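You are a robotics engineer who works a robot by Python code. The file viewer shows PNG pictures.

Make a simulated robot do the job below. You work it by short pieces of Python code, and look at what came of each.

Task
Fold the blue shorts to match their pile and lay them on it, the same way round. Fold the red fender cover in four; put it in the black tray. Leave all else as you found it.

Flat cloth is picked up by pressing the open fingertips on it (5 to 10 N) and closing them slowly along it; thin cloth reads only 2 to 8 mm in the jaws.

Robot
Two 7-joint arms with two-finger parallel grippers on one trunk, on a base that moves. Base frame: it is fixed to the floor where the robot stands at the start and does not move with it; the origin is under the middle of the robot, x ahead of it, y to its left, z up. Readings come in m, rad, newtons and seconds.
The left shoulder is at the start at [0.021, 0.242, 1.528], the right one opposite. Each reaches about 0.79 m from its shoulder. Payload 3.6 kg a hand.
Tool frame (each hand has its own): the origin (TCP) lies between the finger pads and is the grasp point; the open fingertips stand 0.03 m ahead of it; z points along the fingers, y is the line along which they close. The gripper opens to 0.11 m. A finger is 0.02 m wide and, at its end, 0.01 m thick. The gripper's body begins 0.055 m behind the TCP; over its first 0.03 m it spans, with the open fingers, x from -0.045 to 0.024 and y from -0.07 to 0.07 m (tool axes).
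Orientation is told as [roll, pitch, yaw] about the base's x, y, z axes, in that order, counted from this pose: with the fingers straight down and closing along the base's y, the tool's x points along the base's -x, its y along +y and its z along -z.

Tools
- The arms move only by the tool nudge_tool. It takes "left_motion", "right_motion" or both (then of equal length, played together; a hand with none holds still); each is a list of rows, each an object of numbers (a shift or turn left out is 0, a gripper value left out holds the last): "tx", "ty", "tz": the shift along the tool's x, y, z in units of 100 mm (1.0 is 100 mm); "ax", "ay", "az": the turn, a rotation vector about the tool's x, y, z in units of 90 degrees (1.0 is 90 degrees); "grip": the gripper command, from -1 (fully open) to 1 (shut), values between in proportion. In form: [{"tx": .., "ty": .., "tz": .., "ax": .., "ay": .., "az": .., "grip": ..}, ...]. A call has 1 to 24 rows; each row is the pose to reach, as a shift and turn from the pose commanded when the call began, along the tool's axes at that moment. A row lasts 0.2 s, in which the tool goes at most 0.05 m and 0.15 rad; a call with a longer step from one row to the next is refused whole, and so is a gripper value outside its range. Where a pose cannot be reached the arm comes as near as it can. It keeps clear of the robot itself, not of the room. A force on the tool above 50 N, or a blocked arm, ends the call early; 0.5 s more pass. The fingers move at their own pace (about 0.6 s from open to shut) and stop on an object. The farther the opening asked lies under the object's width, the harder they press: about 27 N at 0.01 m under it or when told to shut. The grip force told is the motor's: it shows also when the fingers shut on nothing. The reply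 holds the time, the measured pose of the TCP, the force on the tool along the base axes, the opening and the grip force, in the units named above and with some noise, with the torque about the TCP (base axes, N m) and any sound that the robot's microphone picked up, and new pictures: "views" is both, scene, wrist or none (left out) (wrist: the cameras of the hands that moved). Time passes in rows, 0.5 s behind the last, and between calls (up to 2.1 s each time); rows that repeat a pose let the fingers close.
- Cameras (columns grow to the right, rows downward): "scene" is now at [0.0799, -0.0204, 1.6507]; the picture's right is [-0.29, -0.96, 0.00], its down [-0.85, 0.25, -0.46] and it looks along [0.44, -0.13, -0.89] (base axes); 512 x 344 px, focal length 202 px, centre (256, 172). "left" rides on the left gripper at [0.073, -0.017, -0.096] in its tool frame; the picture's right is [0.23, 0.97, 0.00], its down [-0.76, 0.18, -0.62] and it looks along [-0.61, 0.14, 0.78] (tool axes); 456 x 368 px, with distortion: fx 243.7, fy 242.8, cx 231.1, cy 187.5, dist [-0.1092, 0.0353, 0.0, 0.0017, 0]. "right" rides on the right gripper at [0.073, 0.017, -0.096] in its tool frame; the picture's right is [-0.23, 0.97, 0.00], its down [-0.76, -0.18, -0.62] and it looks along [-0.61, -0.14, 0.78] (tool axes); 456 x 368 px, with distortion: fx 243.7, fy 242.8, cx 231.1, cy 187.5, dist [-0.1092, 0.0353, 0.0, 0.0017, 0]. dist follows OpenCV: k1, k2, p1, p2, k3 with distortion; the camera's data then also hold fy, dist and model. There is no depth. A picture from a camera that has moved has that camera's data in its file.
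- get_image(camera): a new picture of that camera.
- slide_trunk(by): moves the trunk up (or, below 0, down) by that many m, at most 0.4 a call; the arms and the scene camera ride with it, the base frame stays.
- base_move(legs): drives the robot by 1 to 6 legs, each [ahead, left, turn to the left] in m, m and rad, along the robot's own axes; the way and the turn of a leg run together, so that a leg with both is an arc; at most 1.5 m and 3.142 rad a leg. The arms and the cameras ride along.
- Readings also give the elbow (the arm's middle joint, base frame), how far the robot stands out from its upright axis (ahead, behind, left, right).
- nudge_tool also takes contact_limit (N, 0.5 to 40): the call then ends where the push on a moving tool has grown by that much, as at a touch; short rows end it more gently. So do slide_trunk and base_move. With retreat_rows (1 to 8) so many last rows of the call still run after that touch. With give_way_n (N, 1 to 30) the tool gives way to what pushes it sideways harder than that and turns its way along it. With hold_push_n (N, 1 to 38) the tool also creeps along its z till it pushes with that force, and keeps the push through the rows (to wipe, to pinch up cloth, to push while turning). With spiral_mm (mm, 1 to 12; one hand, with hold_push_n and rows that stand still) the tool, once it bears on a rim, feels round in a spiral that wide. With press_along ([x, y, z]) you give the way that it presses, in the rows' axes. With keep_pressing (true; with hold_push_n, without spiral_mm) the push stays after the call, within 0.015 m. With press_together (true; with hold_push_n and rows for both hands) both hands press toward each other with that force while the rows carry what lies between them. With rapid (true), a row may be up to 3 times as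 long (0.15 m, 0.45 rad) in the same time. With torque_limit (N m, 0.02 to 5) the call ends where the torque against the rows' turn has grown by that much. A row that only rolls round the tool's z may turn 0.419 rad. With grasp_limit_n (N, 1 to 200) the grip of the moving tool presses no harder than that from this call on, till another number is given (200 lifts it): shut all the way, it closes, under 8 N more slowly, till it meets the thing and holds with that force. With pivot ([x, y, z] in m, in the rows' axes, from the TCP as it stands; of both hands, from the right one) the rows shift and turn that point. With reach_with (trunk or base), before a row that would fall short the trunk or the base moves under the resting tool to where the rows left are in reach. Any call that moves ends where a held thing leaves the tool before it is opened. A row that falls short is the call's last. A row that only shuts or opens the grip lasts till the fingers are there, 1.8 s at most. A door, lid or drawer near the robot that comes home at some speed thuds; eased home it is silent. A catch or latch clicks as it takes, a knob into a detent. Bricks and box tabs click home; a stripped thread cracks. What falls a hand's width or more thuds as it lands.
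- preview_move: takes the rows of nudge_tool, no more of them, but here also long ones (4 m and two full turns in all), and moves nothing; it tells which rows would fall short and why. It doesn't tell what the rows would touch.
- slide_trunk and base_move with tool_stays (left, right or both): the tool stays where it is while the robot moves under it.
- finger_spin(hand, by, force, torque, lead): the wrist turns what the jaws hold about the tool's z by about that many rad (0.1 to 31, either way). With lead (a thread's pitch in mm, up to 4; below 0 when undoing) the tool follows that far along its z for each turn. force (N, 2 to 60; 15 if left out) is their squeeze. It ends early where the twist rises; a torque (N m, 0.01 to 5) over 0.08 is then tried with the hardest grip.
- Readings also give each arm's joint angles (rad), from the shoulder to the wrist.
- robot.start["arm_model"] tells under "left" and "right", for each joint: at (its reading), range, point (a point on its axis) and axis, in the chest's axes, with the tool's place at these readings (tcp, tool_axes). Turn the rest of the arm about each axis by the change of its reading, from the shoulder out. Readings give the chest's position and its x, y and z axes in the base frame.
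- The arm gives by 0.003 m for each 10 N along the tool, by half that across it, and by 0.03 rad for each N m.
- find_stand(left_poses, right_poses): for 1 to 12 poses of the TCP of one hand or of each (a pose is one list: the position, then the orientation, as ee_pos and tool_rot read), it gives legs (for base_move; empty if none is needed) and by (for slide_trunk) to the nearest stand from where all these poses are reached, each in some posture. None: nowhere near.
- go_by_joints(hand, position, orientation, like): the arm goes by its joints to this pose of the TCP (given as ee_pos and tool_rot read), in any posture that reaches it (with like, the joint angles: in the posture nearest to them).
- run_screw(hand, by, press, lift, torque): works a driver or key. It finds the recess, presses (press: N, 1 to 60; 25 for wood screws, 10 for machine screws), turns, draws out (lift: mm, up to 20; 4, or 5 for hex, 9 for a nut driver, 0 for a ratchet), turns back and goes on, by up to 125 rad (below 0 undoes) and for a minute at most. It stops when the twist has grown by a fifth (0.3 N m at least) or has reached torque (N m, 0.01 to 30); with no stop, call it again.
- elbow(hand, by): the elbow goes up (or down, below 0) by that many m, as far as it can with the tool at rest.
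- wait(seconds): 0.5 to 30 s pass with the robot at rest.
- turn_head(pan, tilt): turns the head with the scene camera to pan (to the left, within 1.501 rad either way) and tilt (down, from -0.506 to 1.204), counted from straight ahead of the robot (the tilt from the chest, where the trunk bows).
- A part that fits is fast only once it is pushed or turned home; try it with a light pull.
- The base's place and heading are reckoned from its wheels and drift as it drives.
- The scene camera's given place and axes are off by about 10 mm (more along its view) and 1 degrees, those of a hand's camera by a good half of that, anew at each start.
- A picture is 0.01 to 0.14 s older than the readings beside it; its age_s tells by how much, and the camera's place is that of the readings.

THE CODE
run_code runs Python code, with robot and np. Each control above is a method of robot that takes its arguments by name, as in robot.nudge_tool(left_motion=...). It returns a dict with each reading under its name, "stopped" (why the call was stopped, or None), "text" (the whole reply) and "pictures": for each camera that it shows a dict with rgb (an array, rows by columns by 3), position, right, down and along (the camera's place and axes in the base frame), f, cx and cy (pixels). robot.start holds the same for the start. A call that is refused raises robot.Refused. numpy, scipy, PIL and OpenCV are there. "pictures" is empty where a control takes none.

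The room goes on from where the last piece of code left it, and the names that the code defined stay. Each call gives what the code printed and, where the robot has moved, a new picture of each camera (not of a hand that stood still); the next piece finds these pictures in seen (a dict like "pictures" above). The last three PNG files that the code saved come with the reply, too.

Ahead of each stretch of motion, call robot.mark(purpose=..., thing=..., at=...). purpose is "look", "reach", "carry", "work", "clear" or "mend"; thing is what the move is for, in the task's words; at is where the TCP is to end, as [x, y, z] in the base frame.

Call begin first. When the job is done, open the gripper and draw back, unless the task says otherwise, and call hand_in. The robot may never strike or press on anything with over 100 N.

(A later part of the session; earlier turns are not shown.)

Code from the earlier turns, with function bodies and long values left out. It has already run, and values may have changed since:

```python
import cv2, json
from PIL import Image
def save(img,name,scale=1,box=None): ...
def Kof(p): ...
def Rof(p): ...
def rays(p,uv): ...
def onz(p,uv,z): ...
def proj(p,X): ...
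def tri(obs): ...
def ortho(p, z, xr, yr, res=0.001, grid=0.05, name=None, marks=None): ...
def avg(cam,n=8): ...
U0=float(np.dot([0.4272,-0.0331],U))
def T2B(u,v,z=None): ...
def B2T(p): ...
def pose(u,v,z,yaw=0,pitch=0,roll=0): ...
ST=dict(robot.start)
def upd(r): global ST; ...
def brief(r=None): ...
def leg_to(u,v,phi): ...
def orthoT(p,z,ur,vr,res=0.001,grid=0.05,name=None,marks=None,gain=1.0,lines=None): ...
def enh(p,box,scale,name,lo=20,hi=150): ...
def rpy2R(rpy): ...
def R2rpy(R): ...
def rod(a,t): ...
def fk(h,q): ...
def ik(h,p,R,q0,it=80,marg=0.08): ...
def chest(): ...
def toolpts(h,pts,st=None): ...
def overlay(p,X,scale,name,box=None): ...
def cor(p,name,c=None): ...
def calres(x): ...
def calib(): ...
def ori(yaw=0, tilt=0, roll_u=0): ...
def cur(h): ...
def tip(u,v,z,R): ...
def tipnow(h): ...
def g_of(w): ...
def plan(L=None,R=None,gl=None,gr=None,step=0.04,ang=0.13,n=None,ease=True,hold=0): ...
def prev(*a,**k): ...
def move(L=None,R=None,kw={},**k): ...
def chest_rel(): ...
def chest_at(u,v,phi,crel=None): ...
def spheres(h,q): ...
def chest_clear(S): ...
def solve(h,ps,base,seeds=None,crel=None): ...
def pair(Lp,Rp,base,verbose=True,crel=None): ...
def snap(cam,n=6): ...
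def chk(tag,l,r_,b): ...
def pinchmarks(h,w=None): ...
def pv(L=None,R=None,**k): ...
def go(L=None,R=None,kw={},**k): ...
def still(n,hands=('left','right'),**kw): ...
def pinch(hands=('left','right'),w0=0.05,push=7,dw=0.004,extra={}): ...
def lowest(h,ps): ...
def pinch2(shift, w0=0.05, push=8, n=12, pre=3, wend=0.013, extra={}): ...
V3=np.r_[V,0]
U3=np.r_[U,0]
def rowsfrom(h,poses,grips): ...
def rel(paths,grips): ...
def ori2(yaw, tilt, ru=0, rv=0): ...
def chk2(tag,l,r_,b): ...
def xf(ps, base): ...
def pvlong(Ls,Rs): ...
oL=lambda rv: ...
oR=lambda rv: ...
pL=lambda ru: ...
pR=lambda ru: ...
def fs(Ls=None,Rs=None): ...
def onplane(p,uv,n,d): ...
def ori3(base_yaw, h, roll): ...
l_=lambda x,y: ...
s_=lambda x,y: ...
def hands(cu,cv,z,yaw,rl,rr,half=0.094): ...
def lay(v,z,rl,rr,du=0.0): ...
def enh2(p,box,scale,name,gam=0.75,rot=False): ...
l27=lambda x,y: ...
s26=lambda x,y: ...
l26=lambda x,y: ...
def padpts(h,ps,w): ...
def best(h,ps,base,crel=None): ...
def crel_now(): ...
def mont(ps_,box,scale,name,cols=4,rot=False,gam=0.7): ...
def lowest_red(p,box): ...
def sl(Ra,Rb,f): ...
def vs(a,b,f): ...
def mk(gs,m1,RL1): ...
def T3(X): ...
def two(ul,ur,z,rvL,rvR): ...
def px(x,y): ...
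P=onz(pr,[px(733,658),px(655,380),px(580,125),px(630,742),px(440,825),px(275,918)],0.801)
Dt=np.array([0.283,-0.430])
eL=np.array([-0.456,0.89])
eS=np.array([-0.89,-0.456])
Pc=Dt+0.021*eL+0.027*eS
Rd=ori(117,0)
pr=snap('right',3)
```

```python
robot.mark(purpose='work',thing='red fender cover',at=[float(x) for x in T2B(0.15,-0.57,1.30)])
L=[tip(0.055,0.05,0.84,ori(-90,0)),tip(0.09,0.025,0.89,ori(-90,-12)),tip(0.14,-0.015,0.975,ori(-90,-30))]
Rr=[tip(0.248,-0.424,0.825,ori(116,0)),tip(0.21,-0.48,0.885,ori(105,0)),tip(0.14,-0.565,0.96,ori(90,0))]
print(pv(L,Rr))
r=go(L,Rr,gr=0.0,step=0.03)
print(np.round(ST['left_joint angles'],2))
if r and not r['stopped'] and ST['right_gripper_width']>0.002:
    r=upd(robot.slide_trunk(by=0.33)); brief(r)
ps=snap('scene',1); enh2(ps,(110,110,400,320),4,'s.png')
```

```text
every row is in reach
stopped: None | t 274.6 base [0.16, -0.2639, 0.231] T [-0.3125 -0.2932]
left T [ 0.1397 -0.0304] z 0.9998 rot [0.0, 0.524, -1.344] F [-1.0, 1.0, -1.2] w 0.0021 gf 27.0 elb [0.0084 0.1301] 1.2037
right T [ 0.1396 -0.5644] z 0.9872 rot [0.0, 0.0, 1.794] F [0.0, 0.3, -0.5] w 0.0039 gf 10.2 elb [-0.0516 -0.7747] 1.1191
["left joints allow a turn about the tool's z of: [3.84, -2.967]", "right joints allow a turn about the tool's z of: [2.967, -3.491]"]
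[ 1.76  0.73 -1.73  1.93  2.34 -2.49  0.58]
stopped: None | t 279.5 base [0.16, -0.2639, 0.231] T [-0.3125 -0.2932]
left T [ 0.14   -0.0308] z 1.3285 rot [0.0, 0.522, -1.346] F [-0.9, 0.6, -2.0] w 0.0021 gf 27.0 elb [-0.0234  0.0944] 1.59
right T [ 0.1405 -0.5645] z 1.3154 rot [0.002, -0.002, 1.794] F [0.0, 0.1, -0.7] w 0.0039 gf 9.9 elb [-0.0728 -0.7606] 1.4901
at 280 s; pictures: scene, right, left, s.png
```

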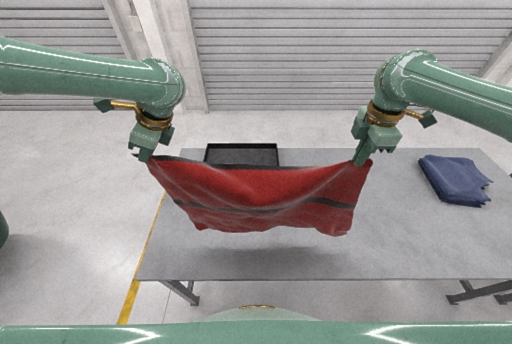

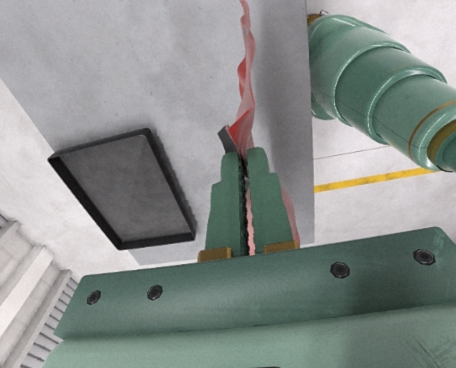

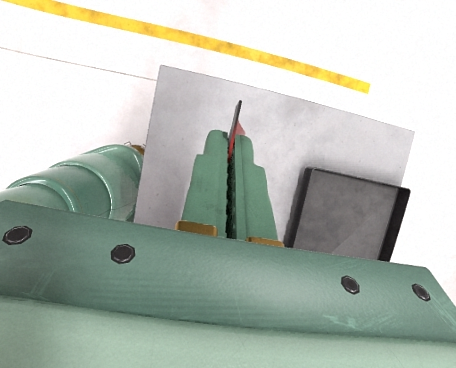

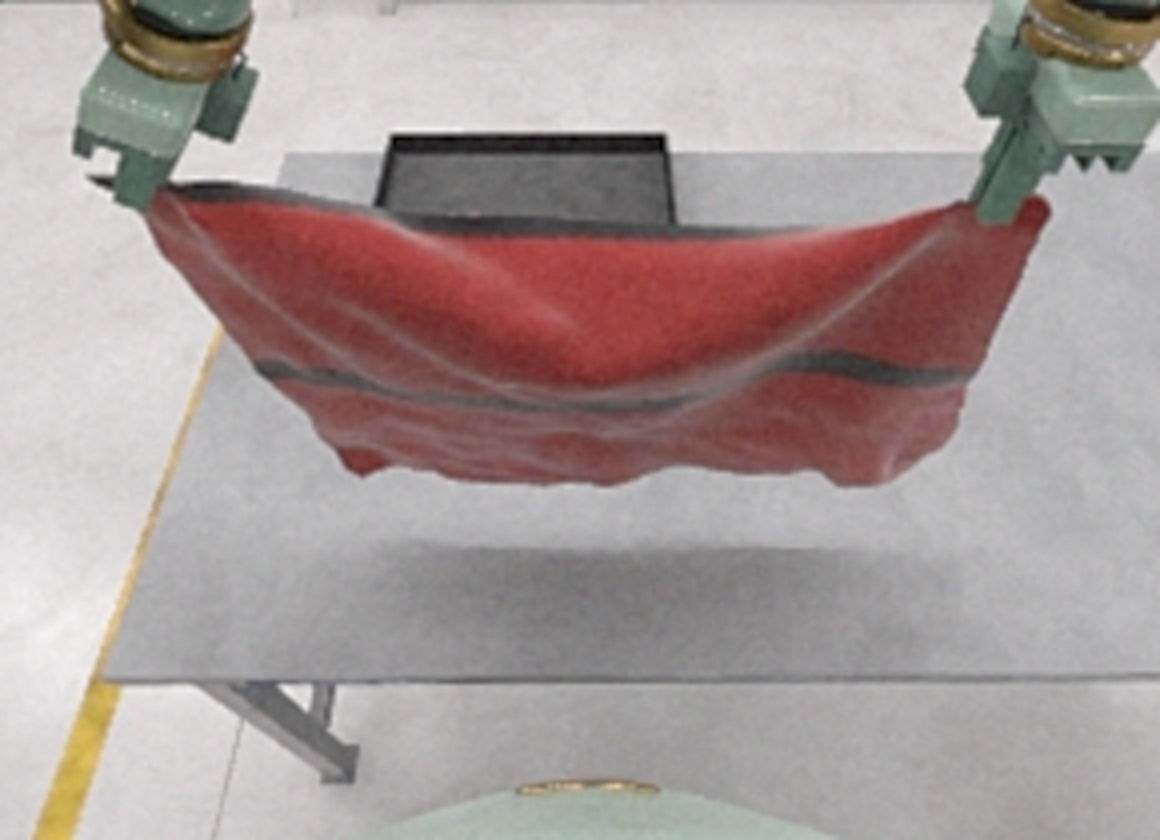

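```python
ps=snap('scene',6); pr=snap('right',4)
enh2(ps,(120,140,390,250),5,'s.png'); enh2(pr,(180,0,320,200),5,'r.png',rot=True)
def px(x,y): return (110+x/4-0.5,110+y/4-0.5)
pts={'A':px(88,178),'Aedge':px(200,182),'midtop':px(600,226),'Dout':px(1048,205),'stripeL':px(260,368),'stripeR':px(972,377),'B':px(362,477),'botmid':px(600,486),'botR':px(865,487),'Cside':px(955,430),'Ltip':px(135,207),'Rtip':px(1000,222)}
for k,p_ in pts.items(): print(k,np.round(onplane(ps,[p_],U3,0.14+U0)[0],3))
print(tipnow('left'),tipnow('right'))
```

```text
A [0.14  0.004 1.327]
Aedge [ 0.14  -0.063  1.323]
midtop [ 0.14  -0.309  1.28 ]
Dout [ 0.14  -0.597  1.298]
stripeL [ 0.14  -0.035  1.112]
stripeR [ 0.14  -0.624  1.089]
B [ 0.14  -0.076  0.909]
botmid [ 0.14  -0.315  0.883]
botR [ 0.14  -0.591  0.874]
Cside [ 0.14  -0.642  0.996]
Ltip [ 0.14  -0.014  1.301]
Rtip [ 0.14  -0.572  1.282]
[ 0.14   -0.0158  1.3025] [ 0.1405 -0.5645  1.2854]
at 284 s; pictures: s.png, r.png
```

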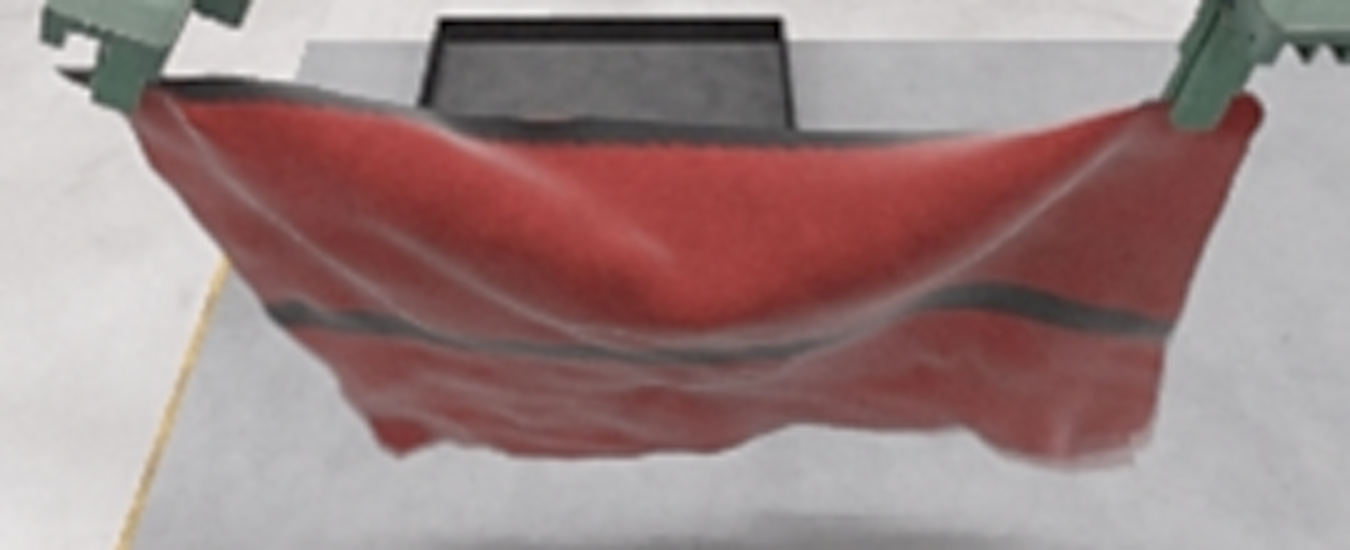

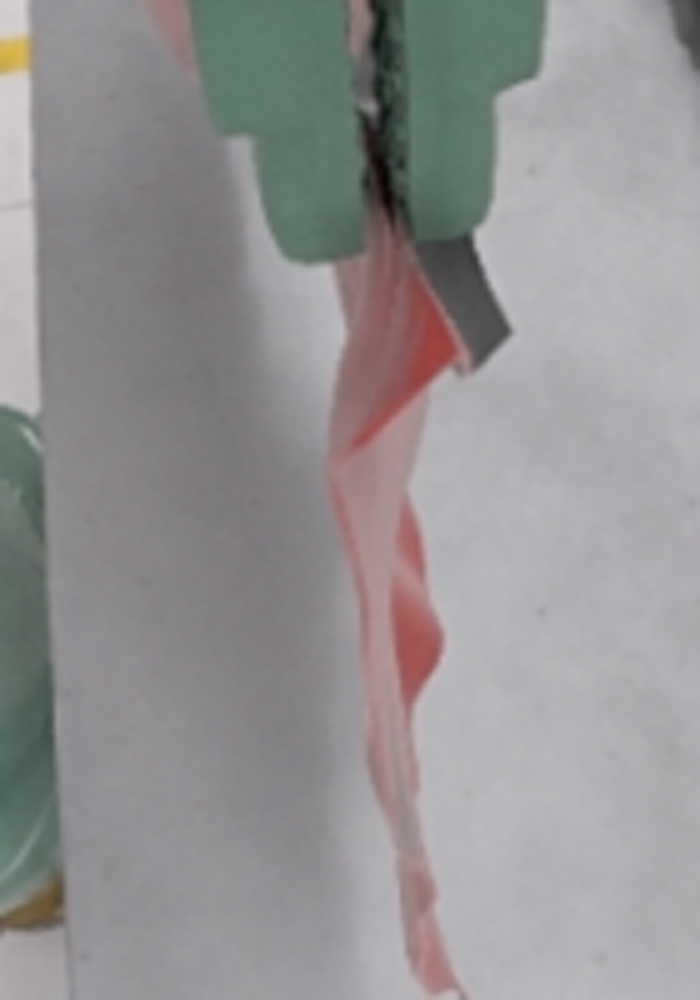

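```python
def rect_u(p,u,vr=(-0.75,0.12),zr=(0.78,1.50),res=0.001,name='s.png',gam=0.8):
    vs_=np.arange(vr[1],vr[0],-res); zs=np.arange(zr[1],zr[0],-res)
    VV,ZZ=np.meshgrid(vs_,zs)
    X=T2B(u,0,0)[None,None]+VV[...,None]*V3+ZZ[...,None]*np.array([0,0,1.])
    uv=proj(p,X.reshape(-1,3)).reshape(*VV.shape,2).astype(np.float32)
    im=cv2.remap(p.get('f32',p['rgb']).astype(np.float32),uv[...,0],uv[...,1],cv2.INTER_CUBIC)
    im=(np.clip(im/255,0,1)**gam*255).astype(np.uint8).copy()
    for v in np.arange(np.ceil(vr[0]*20)/20,vr[1],0.05):
        x=int((vr[1]-v)/res); cv2.line(im,(x,0),(x,im.shape[0]),(200,200,0),1); cv2.putText(im,'%.2f'%v,(x+2,12),0,0.35,(0,120,0),1)
    for z in np.arange(np.ceil(zr[0]*20)/20,zr[1],0.05):
        y=int((zr[1]-z)/res); cv2.line(im,(0,y),(im.shape[1],y),(200,200,0),1); cv2.putText(im,'%.2f'%z,(2,y-2),0,0.35,(0,120,0),1)
    Image.fromarray(im).save(name)
rect_u(ps,0.14,zr=(0.8,1.4),name='s0.png')
r=upd(robot.wait(seconds=4)); ps=snap('scene',5); rect_u(ps,0.14,zr=(0.8,1.4))
```

```text
at 288 s; pictures: scene, s0.png, s.png
```

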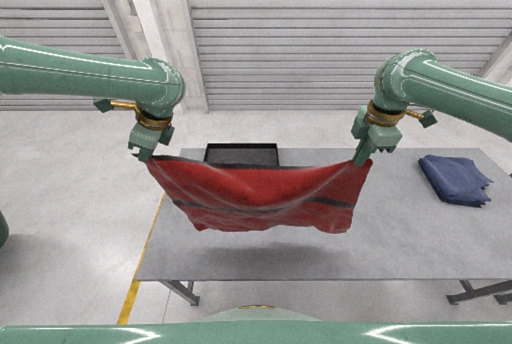

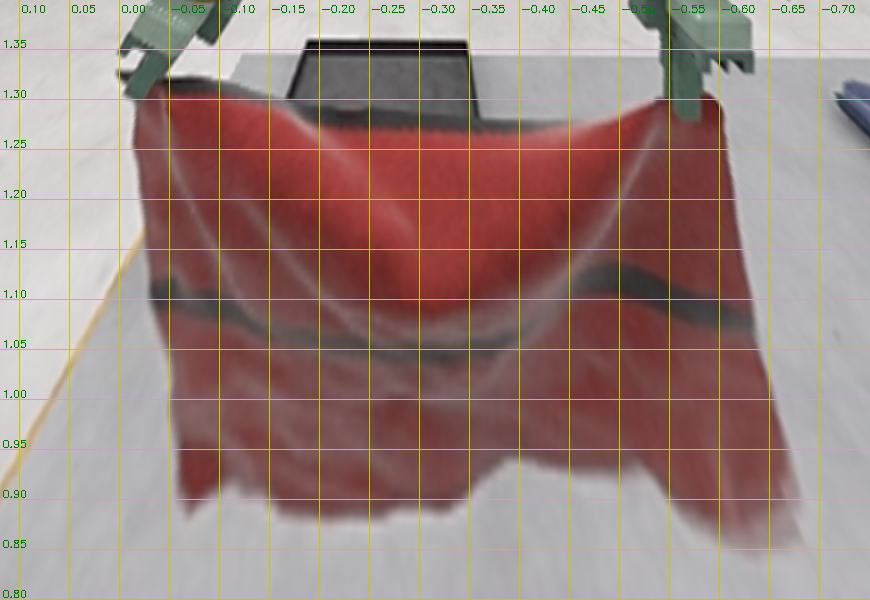

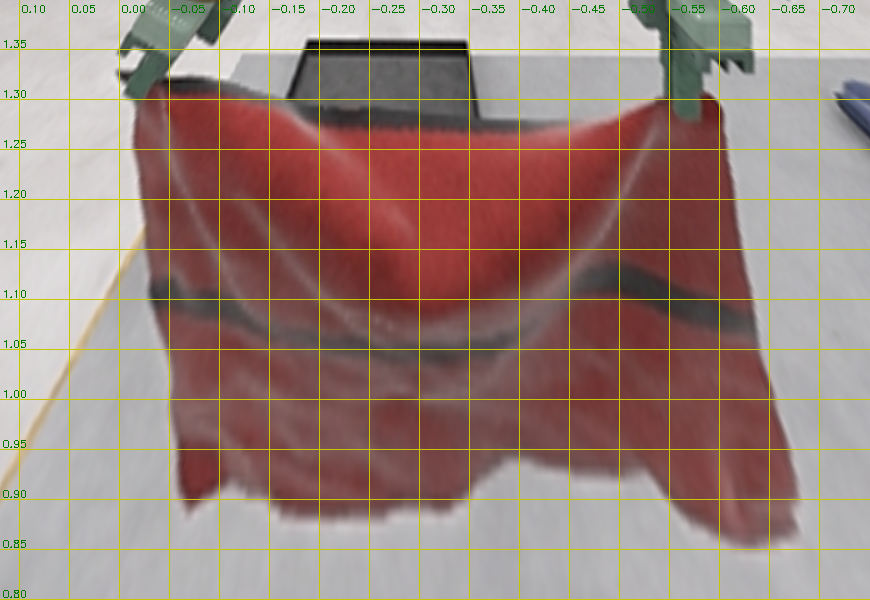

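```python
def tilted(th,zm,s=0.555,vm=-0.29,u=0.14):
    c,s_=np.cos(np.radians(th)),np.sin(np.radians(th))
    return (tip(u,vm+c*s/2,zm-s_*s/2+0.008,ori(-90,-30+th*0.9)),tip(u,vm-c*s/2,zm+s_*s/2-0.008,ori(90-th*0.3,th*0.2)))
W=[tilted(18,1.31),tilted(36,1.32),tilted(52,1.325,0.55)]
L=[w[0] for w in W];Rr=[w[1] for w in W]
print(pv(L,Rr))
robot.mark(purpose='work',thing='red fender cover',at=[float(x) for x in Rr[-1][0]])
r=go(L,Rr)
if r:
    r=upd(robot.wait(seconds=2)); brief(r); ps=snap('scene',3); rect_u(ps,0.14,zr=(0.8,1.6))
```

```text
every row is in reach
stopped: None | t 290.2 base [0.1599, -0.2639, 0.231] T [-0.3126 -0.2932]
left T [ 0.1405 -0.1115] z 1.1451 rot [0.004, -0.292, -1.34] F [0.4, 0.2, 0.2] w 0.0021 gf 25.9 elb [-0.0568  0.1278] 1.4349
right T [ 0.1388 -0.4632] z 1.5631 rot [0.005, -0.176, 1.533] F [0.1, -0.2, -1.5] w 0.0039 gf 9.5 elb [-0.0452 -0.6982] 1.641
["left joints allow a turn about the tool's z of: [2.443, -3.84]", "right joints allow a turn about the tool's z of: [2.967, -3.84]"]
stopped: None | t 292.4 base [0.16, -0.2639, 0.231] T [-0.3125 -0.2932]
left T [ 0.1405 -0.1114] z 1.1450 rot [0.002, -0.292, -1.34] F [0.3, 0.3, 0.1] w 0.0021 gf 27.1 elb [-0.0555  0.1274] 1.4351
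right T [ 0.1389 -0.4633] z 1.5629 rot [0.005, -0.178, 1.533] F [0.0, -0.1, -1.4] w 0.0039 gf 9.8 elb [-0.0452 -0.6982] 1.641
at 293 s; pictures: scene, right, left, s.png
```

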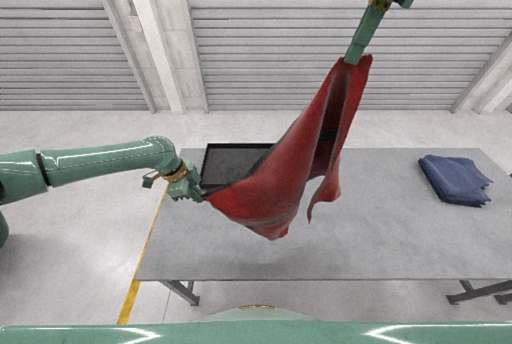

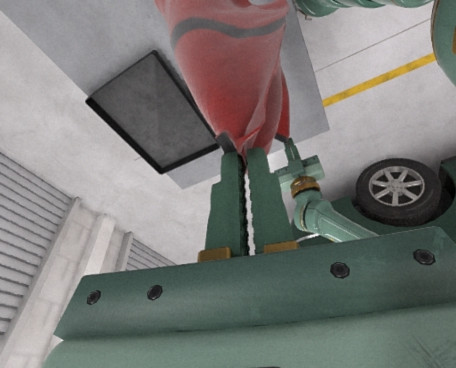

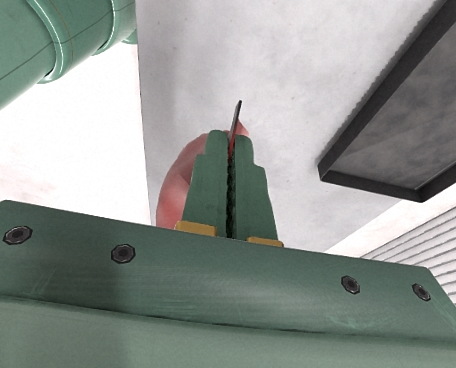

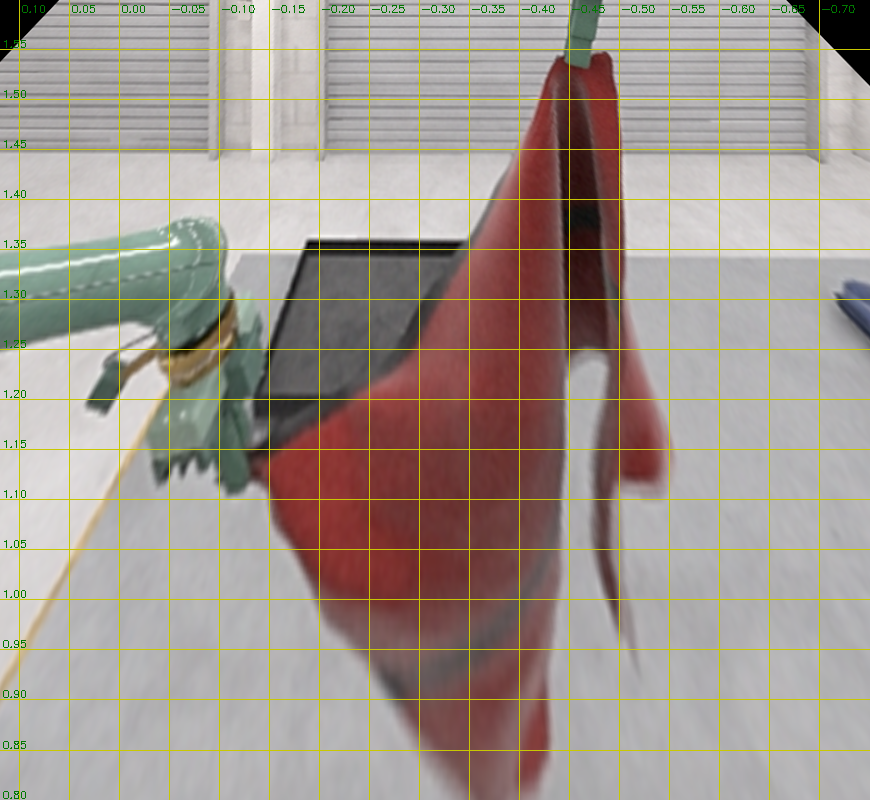

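```python
W=[tilted(36,1.32),tilted(18,1.31,0.558),tilted(0,1.29,0.562)]
L=[w[0] for w in W];Rr=[w[1] for w in W]
r=go(L,Rr,step=0.03)
if r:
    r=upd(robot.wait(seconds=2.5)); brief(r); ps=snap('scene',3); rect_u(ps,0.14,zr=(0.8,1.4))
```

```text
stopped: None | t 298.8 base [0.16, -0.2639, 0.231] T [-0.3125 -0.2932]
left T [ 0.1403 -0.0243] z 1.3239 rot [-0.007, 0.522, -1.349] F [-0.9, 0.5, -1.3] w 0.0021 gf 27.0 elb [-0.0249  0.1   ] 1.5829
right T [ 0.1394 -0.5725] z 1.3121 rot [-0.007, -0.002, 1.791] F [0.0, 0.2, -0.5] w 0.0039 gf 9.9 elb [-0.0779 -0.7656] 1.4878
["left joints allow a turn about the tool's z of: [3.665, -2.967]", "right joints allow a turn about the tool's z of: [3.316, -3.316]"]
stopped: None | t 301.4 base [0.16, -0.2639, 0.231] T [-0.3125 -0.2932]
left T [ 0.1408 -0.0241] z 1.3244 rot [-0.007, 0.52, -1.349] F [-1.1, 0.4, -1.9] w 0.0021 gf 27.0 elb [-0.0249  0.1   ] 1.5829
right T [ 0.1399 -0.572 ] z 1.3123 rot [-0.007, -0.002, 1.791] F [0.1, 0.3, -0.7] w 0.0039 gf 9.4 elb [-0.0779 -0.7656] 1.4878
at 302 s; pictures: scene, right, left, s.png
```

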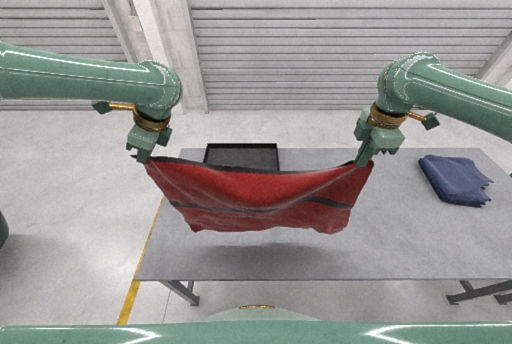

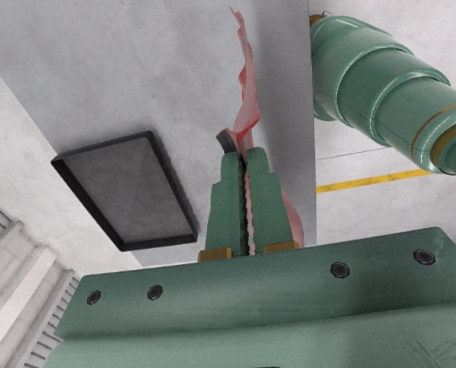

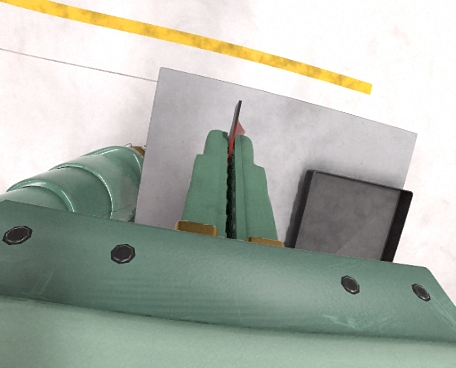

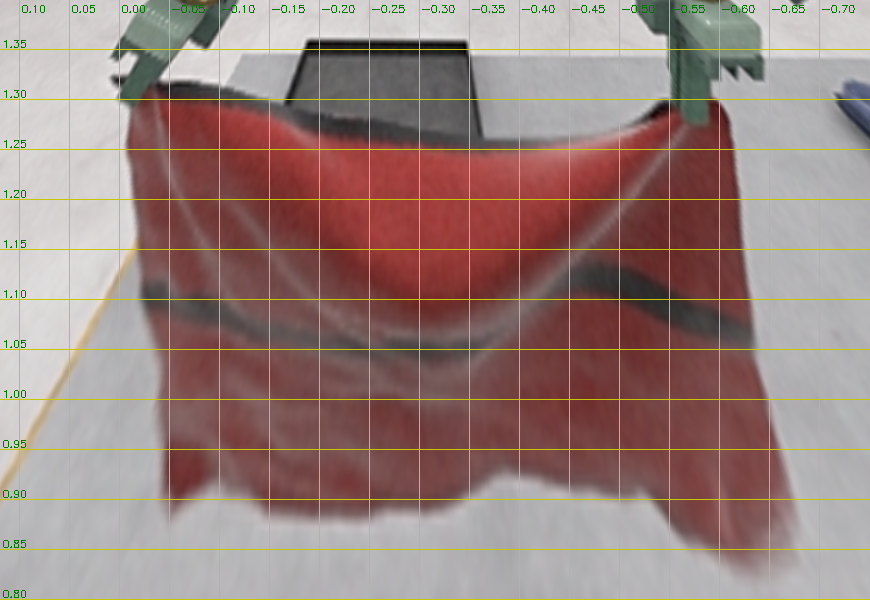

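```python
robot.mark(purpose='carry',thing='red fender cover',at=[float(x) for x in T2B(0.44,-1.08,0.85)])
r=upd(robot.base_move(legs=[leg_to(-0.25,-0.805,0.0)])); brief(r)
print(tipnow('left'),tipnow('right'))
VL,VR=-0.520,-1.082
def lay(u,z,rv=0,tl=-30): return tip(u,VL,z+0.006,ori2(-90,tl,0,rv)),tip(u,VR,z-0.006,ori2(90,0,0,rv))
W=[lay(0.08,1.28,-5),lay(-0.005,1.235,-15),lay(0.02,1.195,-12),lay(0.09,1.17,-6),lay(0.17,1.09,0),lay(0.25,1.01,3)]
L=[w[0] for w in W];Rr=[w[1] for w in W]
print(len(plan(L,Rr,step=0.028)['left_motion']),pv(L,Rr,step=0.028))
```

```text
stopped: None | t 306.9 base [0.3301, -0.7493, 0.224] T [-0.2565 -0.8045]
left T [ 0.2007 -0.5335] z 1.3238 rot [-0.005, 0.525, -1.354] F [-0.8, 0.2, -2.0] w 0.0021 gf 27.4 elb [ 0.0361 -0.4099] 1.5828
right T [ 0.1967 -1.081 ] z 1.3121 rot [-0.007, 0.005, 1.786] F [0.2, 0.4, -0.6] w 0.0039 gf 9.6 elb [-0.0212 -1.2725] 1.4889
[ 0.2007 -0.5185  1.2978] [ 0.1969 -1.0812  1.2821]
21 every row is in reach
at 307 s; pictures: scene, right, left
```

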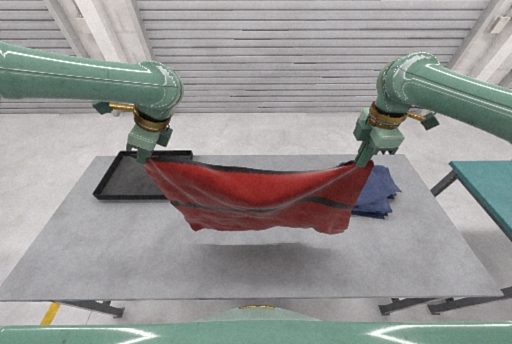

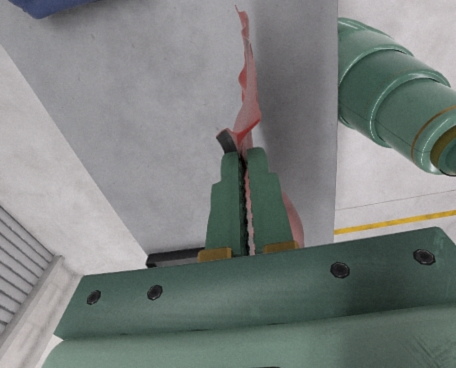

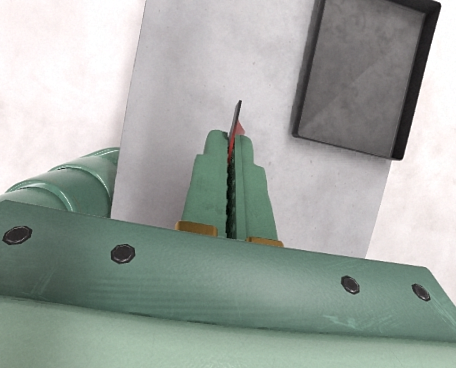

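```python
ps=snap('scene',3)
e=B2T(onz(ps,[(60,299.5),(256,298.5),(450,297.5)],0.7985)); print(e)
robot.mark(purpose='work',thing='red fender cover',at=[float(x) for x in T2B(0.44,-1.08,0.85)])
r=go(L,Rr,step=0.028)
if r and not r['stopped']:
    r=upd(robot.slide_trunk(by=-0.33,tool_stays='both')); brief(r)
ps=snap('scene',3); orthoT(ps,0.80,(-0.08,0.6),(-1.35,-0.35),res=0.001,name='s.png')
```

```text
[[-0.0198 -0.0825]
 [-0.0276 -0.8068]
 [-0.0354 -1.5289]]
stopped: None | t 313.5 base [0.3301, -0.7493, 0.224] T [-0.2565 -0.8045]
left T [ 0.2478 -0.5356] z 1.0425 rot [0.056, 0.518, -1.311] F [-0.9, 0.8, -1.1] w 0.0021 gf 27.1 elb [ 0.0424 -0.5154] 1.3858
right T [ 0.2483 -1.0818] z 1.0343 rot [-0.051, -0.002, 1.799] F [-0.1, 0.4, -0.5] w 0.0033 gf 8.3 elb [-0.0035 -1.17  ] 1.3569
["left joints allow a turn about the tool's z of: [2.618, -3.142]", "right joints allow a turn about the tool's z of: [3.665, -2.269]"]
stopped: None | t 319.1 base [0.3301, -0.7493, 0.224] T [-0.2565 -0.8045]
left T [ 0.2481 -0.5355] z 1.0438 rot [0.059, 0.524, -1.314] F [-1.0, 0.8, -1.4] w 0.0021 gf 26.6 elb [ 0.0727 -0.4031] 1.275
right T [ 0.2478 -1.0821] z 1.0347 rot [-0.052, -0.005, 1.801] F [0.1, 0.1, -0.7] w 0.0033 gf 9.1 elb [ 0.0271 -1.2765] 1.181
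at 319 s; pictures: scene, right, left, s.png
```

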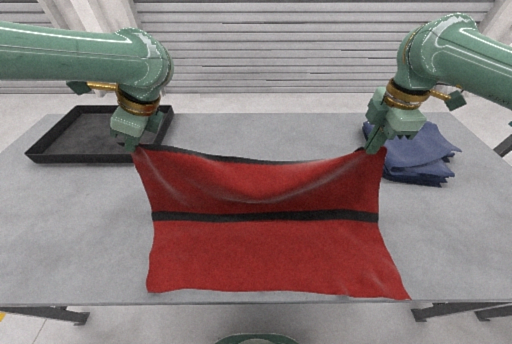

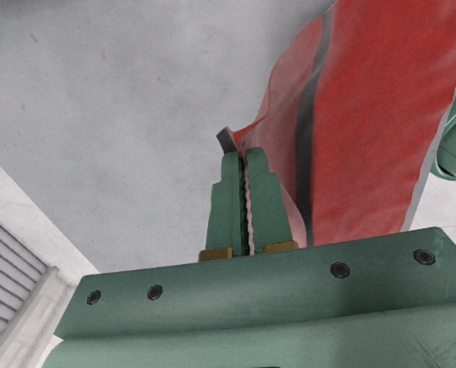

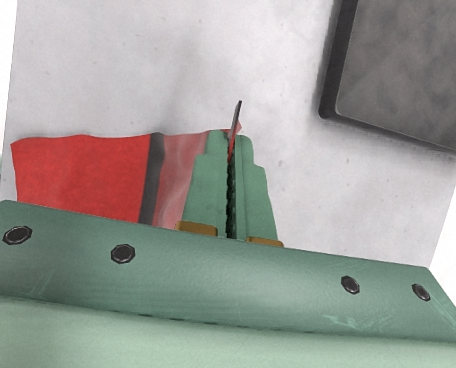

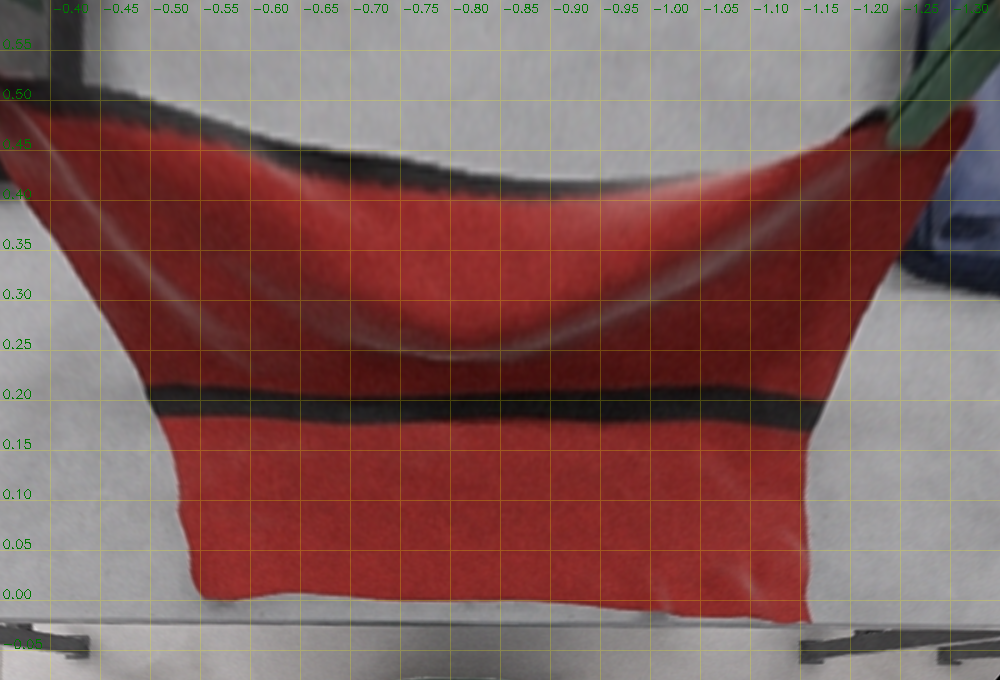

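```python
def lay(u,z,rv=0,tl=-30,du=0): return tip(u,VL,z+0.003,ori2(-90,tl,0,rv)),tip(u+du,VR,z-0.003,ori2(90,0,0,rv))
W=[lay(0.33,0.94,8),lay(0.40,0.875,12,du=0.003),lay(0.44,0.828,14,du=0.005),lay(0.452,0.816,14,du=0.005)]
L=[w[0] for w in W];Rr=[w[1] for w in W]
t=pv(L,Rr,step=0.025); print(t)
if 'every row' in t:
    r=go(L,Rr,step=0.025)
    ps=snap('scene',4); orthoT(ps,0.80,(-0.08,0.6),(-1.35,-0.35),res=0.001,name='s.png')
```

```text
left hand would fall short: row 12, 13 (row 12: the arm is stretched; short by 0.015 m and 0.0 rad; the last pose is in reach with the trunk moved by -0.15 m; with reach_with the robot looks for a place from which the rows are in reach)
right hand would fall short: row 12, 13 (row 12: the arm is stretched; short by 0.005 m and 0.0 rad; the last pose is in reach with the trunk moved by -0.1 m; with reach_with the robot looks for a place from which the rows are in reach)
at 319 s; pictures: scene
```

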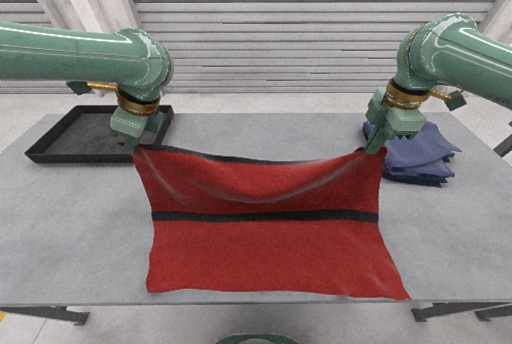

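```python
W=[lay(0.32,0.945,8),lay(0.385,0.88,12,du=0.005),lay(0.422,0.832,14,du=0.01),lay(0.432,0.818,14,du=0.012)]
L=[w[0] for w in W];Rr=[w[1] for w in W]
t=pv(L,Rr,step=0.025); print(t)
if 'every row' in t:
    r=go(L,Rr,step=0.025)
    ps=snap('scene',4); orthoT(ps,0.80,(-0.08,0.6),(-1.35,-0.35),res=0.001,name='s.png')
```

```text
every row is in reach
stopped: None | t 322.5 base [0.3301, -0.7493, 0.224] T [-0.2565 -0.8045]
left T [ 0.4247 -0.5339] z 0.8458 rot [0.281, 0.506, -1.203] F [-1.2, 1.1, -0.6] w 0.0021 gf 26.4 elb [ 0.1124 -0.5943] 1.0981
right T [ 0.4369 -1.0838] z 0.8437 rot [-0.241, 0.006, 1.792] F [0.0, 0.2, -0.3] w 0.0033 gf 8.6 elb [ 0.1123 -1.0724] 1.1069
["left joints allow a turn about the tool's z of: [0.175, -0.175]", "right joints allow a turn about the tool's z of: [4.189, -1.92]"]
at 322 s; pictures: scene, right, left, s.png
```

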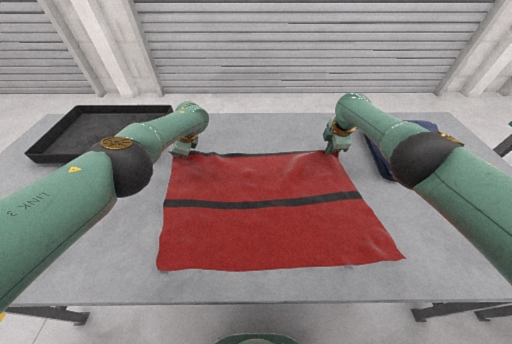

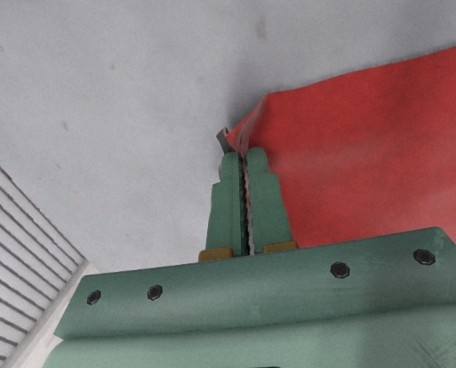

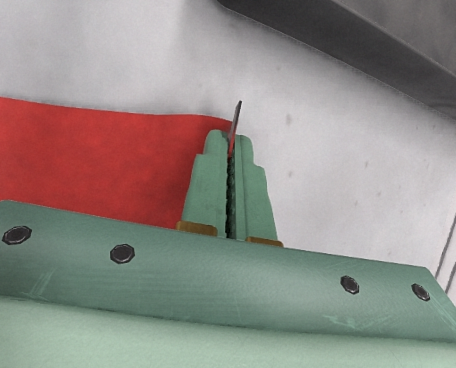

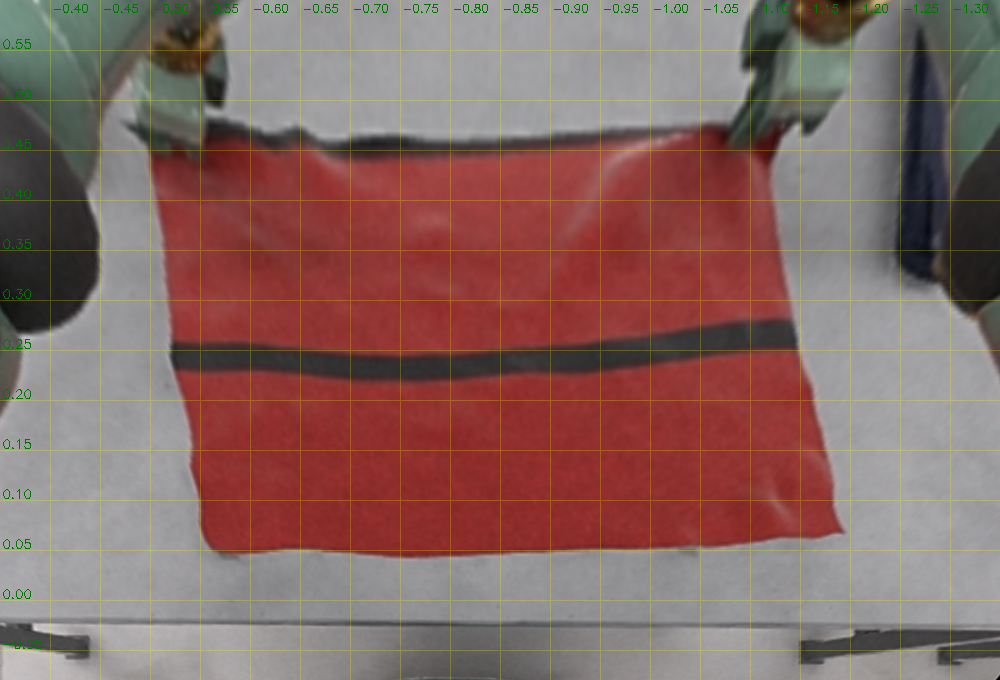

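```python
robot.mark(purpose='reach',thing='red fender cover',at=[float(x) for x in T2B(0.075,-0.578,0.83)])
t=tipnow('left'); Rl=cur('left')[1]
Bp=(0.074,-0.577); Rb=ori(-90,0)
Lp=[tip(t[0]-0.004,t[1]-0.008,t[2]+0.04,Rl),tip(0.36,-0.545,0.90,ori2(-90,-20,0,10)),tip(0.16,-0.57,0.88,ori2(-90,-5,0,2)),tip(*Bp,0.815,Rb)]
print(pv(Lp,None)); 
print(pvlong([Lp[1],tip(*Bp,0.80,Rb),tip(0.07,-0.49,0.80,Rb)],None) if False else '')
r=upd(robot.nudge_tool(left_motion=[{'grip':g_of(0.03)}]*2)); brief(r)
o=plan(Lp,None); n=len(o['left_motion'])
for i,row in enumerate(o['left_motion']): row['grip']=g_of(0.03) if i<4 else g_of(0.012)
if 'every row' in robot.preview_move(**o)['text']:
    r=upd(robot.nudge_tool(**o)); brief(r)
    pl=snap('left',3); ps=snap('scene',3); enh2(pl,(0,0,456,368),2,'l.png',rot=True); orthoT(ps,0.80,(-0.08,0.6),(-1.35,-0.35),res=0.001,name='s.png')
```

```text
every row is in reach

stopped: None | t 323.4 base [0.3301, -0.7493, 0.224] T [-0.2565 -0.8045]
left T [ 0.425  -0.5342] z 0.8452 rot [0.281, 0.505, -1.203] F [-0.7, 0.9, -0.6] w 0.03 gf 0.0 elb [ 0.1124 -0.5952] 1.0978
right T [ 0.4373 -1.0836] z 0.8437 rot [-0.243, 0.005, 1.791] F [0.1, 0.3, -0.3] w 0.0033 gf 8.4 elb [ 0.1127 -1.0716] 1.1071
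stopped: None | t 326.2 base [0.3301, -0.7493, 0.224] T [-0.2565 -0.8045]
left T [ 0.0751 -0.5779] z 0.8443 rot [0.0, 0.004, -1.34] F [-0.5, 0.2, 0.1] w 0.012 gf 0.0 elb [-0.0067 -0.316 ] 1.125
right T [ 0.437  -1.0834] z 0.8436 rot [-0.243, 0.005, 1.791] F [0.0, 0.2, -0.5] w 0.0033 gf 9.0 elb [ 0.112  -1.0745] 1.1061
at 326 s; pictures: scene, left, l.png, s.png
```

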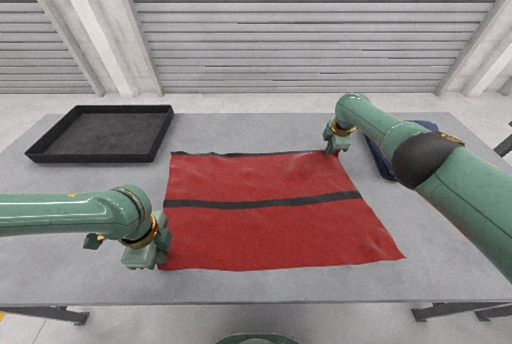

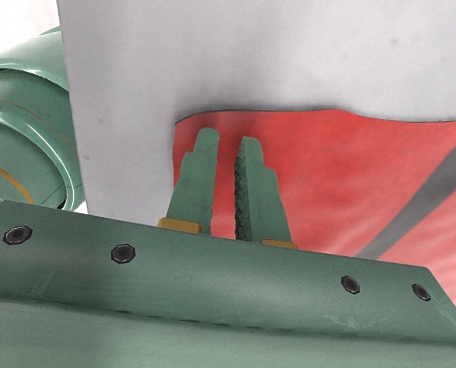

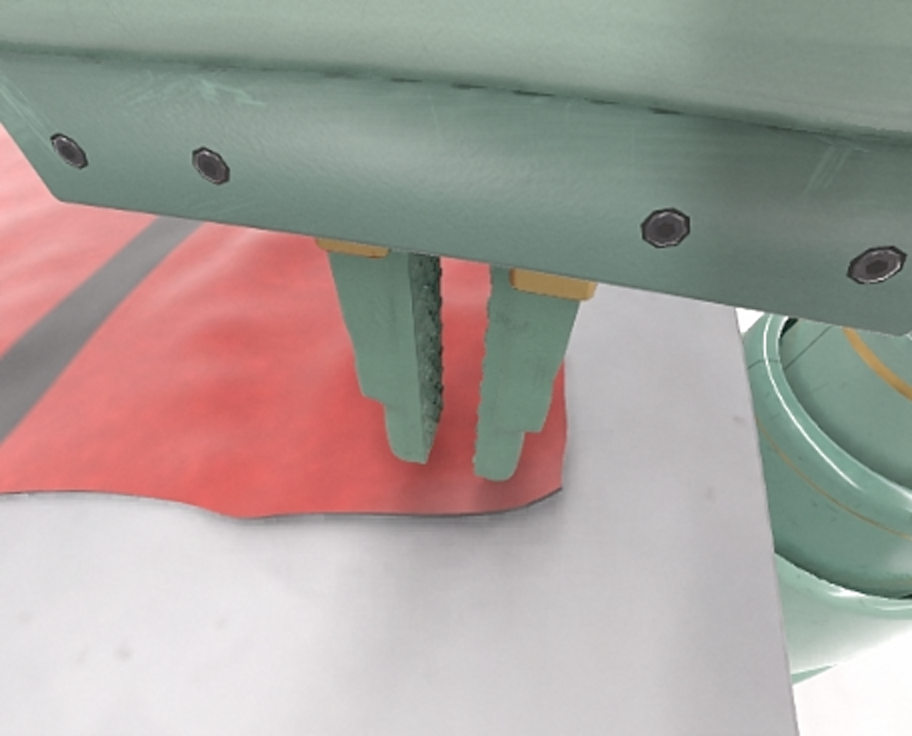

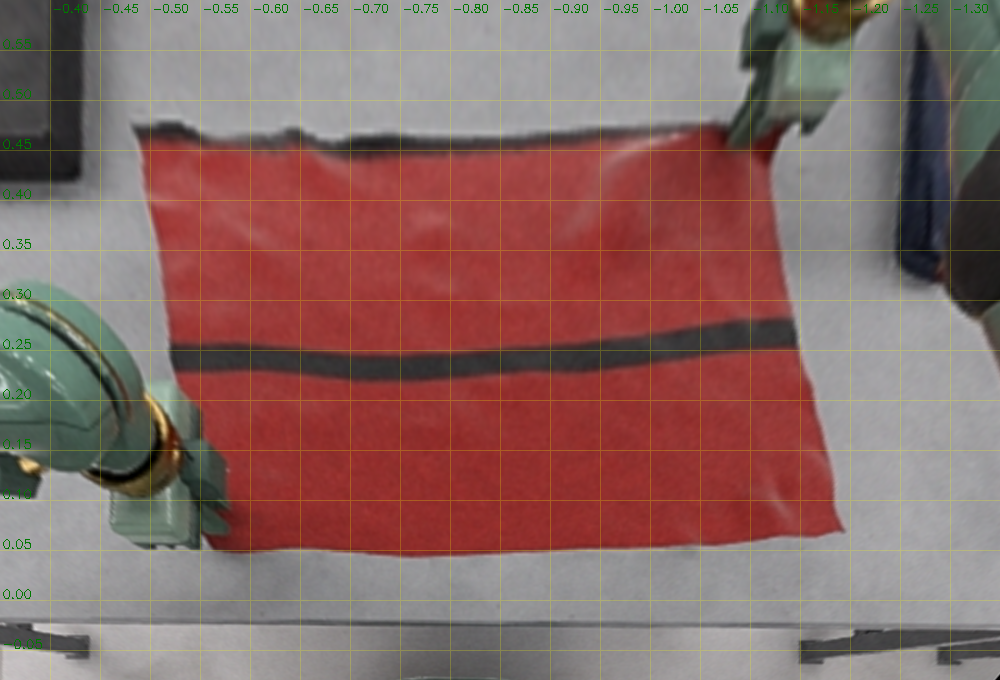

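```python
robot.mark(purpose='work',thing='red fender cover',at=[float(x) for x in T2B(0.068,-0.51,0.83)])
tr=tipnow('right'); print(tr)
r=go([tip(*Bp,0.804,Rb)],[tip(tr[0]-0.003,tr[1],0.806,ori2(90,0,0,14))],n=2,ease=False)
pl_,Rl=cur('left'); d=(0.045*V3-0.006*U3)@Rl*10
rows=[{'tx':0.0}]*5+[dict(tx=float(d[0]*f),ty=float(d[1]*f),tz=float(d[2]*f)) for f in np.linspace(1/8,1,8)]
rows+= [dict(rows[-1])]*2
r=upd(robot.nudge_tool(left_motion=rows,right_motion=[{'tx':0.0}]*len(rows),hold_push_n=12,keep_pressing=True)); brief(r)
print(tipnow('left'),tipnow('right'),ST.get('left_mean force'),ST.get('right_mean force'))
pl=snap('left',3); pr=snap('right',3); ps=snap('scene',3); enh2(pl,(0,0,456,368),2,'l.png',rot=True); orthoT(ps,0.80,(-0.08,0.6),(-1.35,-0.35),res=0.001,name='s.png')
```

```text
[ 0.4443 -1.0836  0.8145]
stopped: None | t 328.0 base [0.3301, -0.7493, 0.224] T [-0.2565 -0.8045]
left T [ 0.0742 -0.5769] z 0.8349 rot [0.0, -0.005, -1.341] F [-0.1, 0.5, 0.2] w 0.012 gf 0.0 elb [-0.0096 -0.3153] 1.12
right T [ 0.4342 -1.0831] z 0.8352 rot [-0.243, -0.004, 1.801] F [0.2, -0.1, 0.6] w 0.0033 gf 8.9 elb [ 0.11  -1.078] 1.1009
["left joints allow a turn about the tool's z of: [3.142, -2.793]", "right joints allow a turn about the tool's z of: [4.189, -1.92]"]
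stopped: None | t 328.7 base [0.3301, -0.7492, 0.224] T [-0.2564 -0.8044]
left T [ 0.0745 -0.5766] z 0.8317 rot [0.003, -0.004, -1.342] F [0.8, 1.5, 13.2] w 0.012 gf 0.0 elb [-0.0088 -0.3164] 1.118
right T [ 0.4334 -1.0835] z 0.8334 rot [-0.247, -0.004, 1.799] F [1.3, 0.2, 5.4] w 0.0033 gf 8.5 elb [ 0.1106 -1.0711] 1.1019
[ 0.0746 -0.5768  0.8017] [ 0.4408 -1.0834  0.8043] [-0.87, 1.0, -0.66] [-0.12, 0.2, -0.23]
at 329 s; pictures: scene, right, left, l.png, s.png
```

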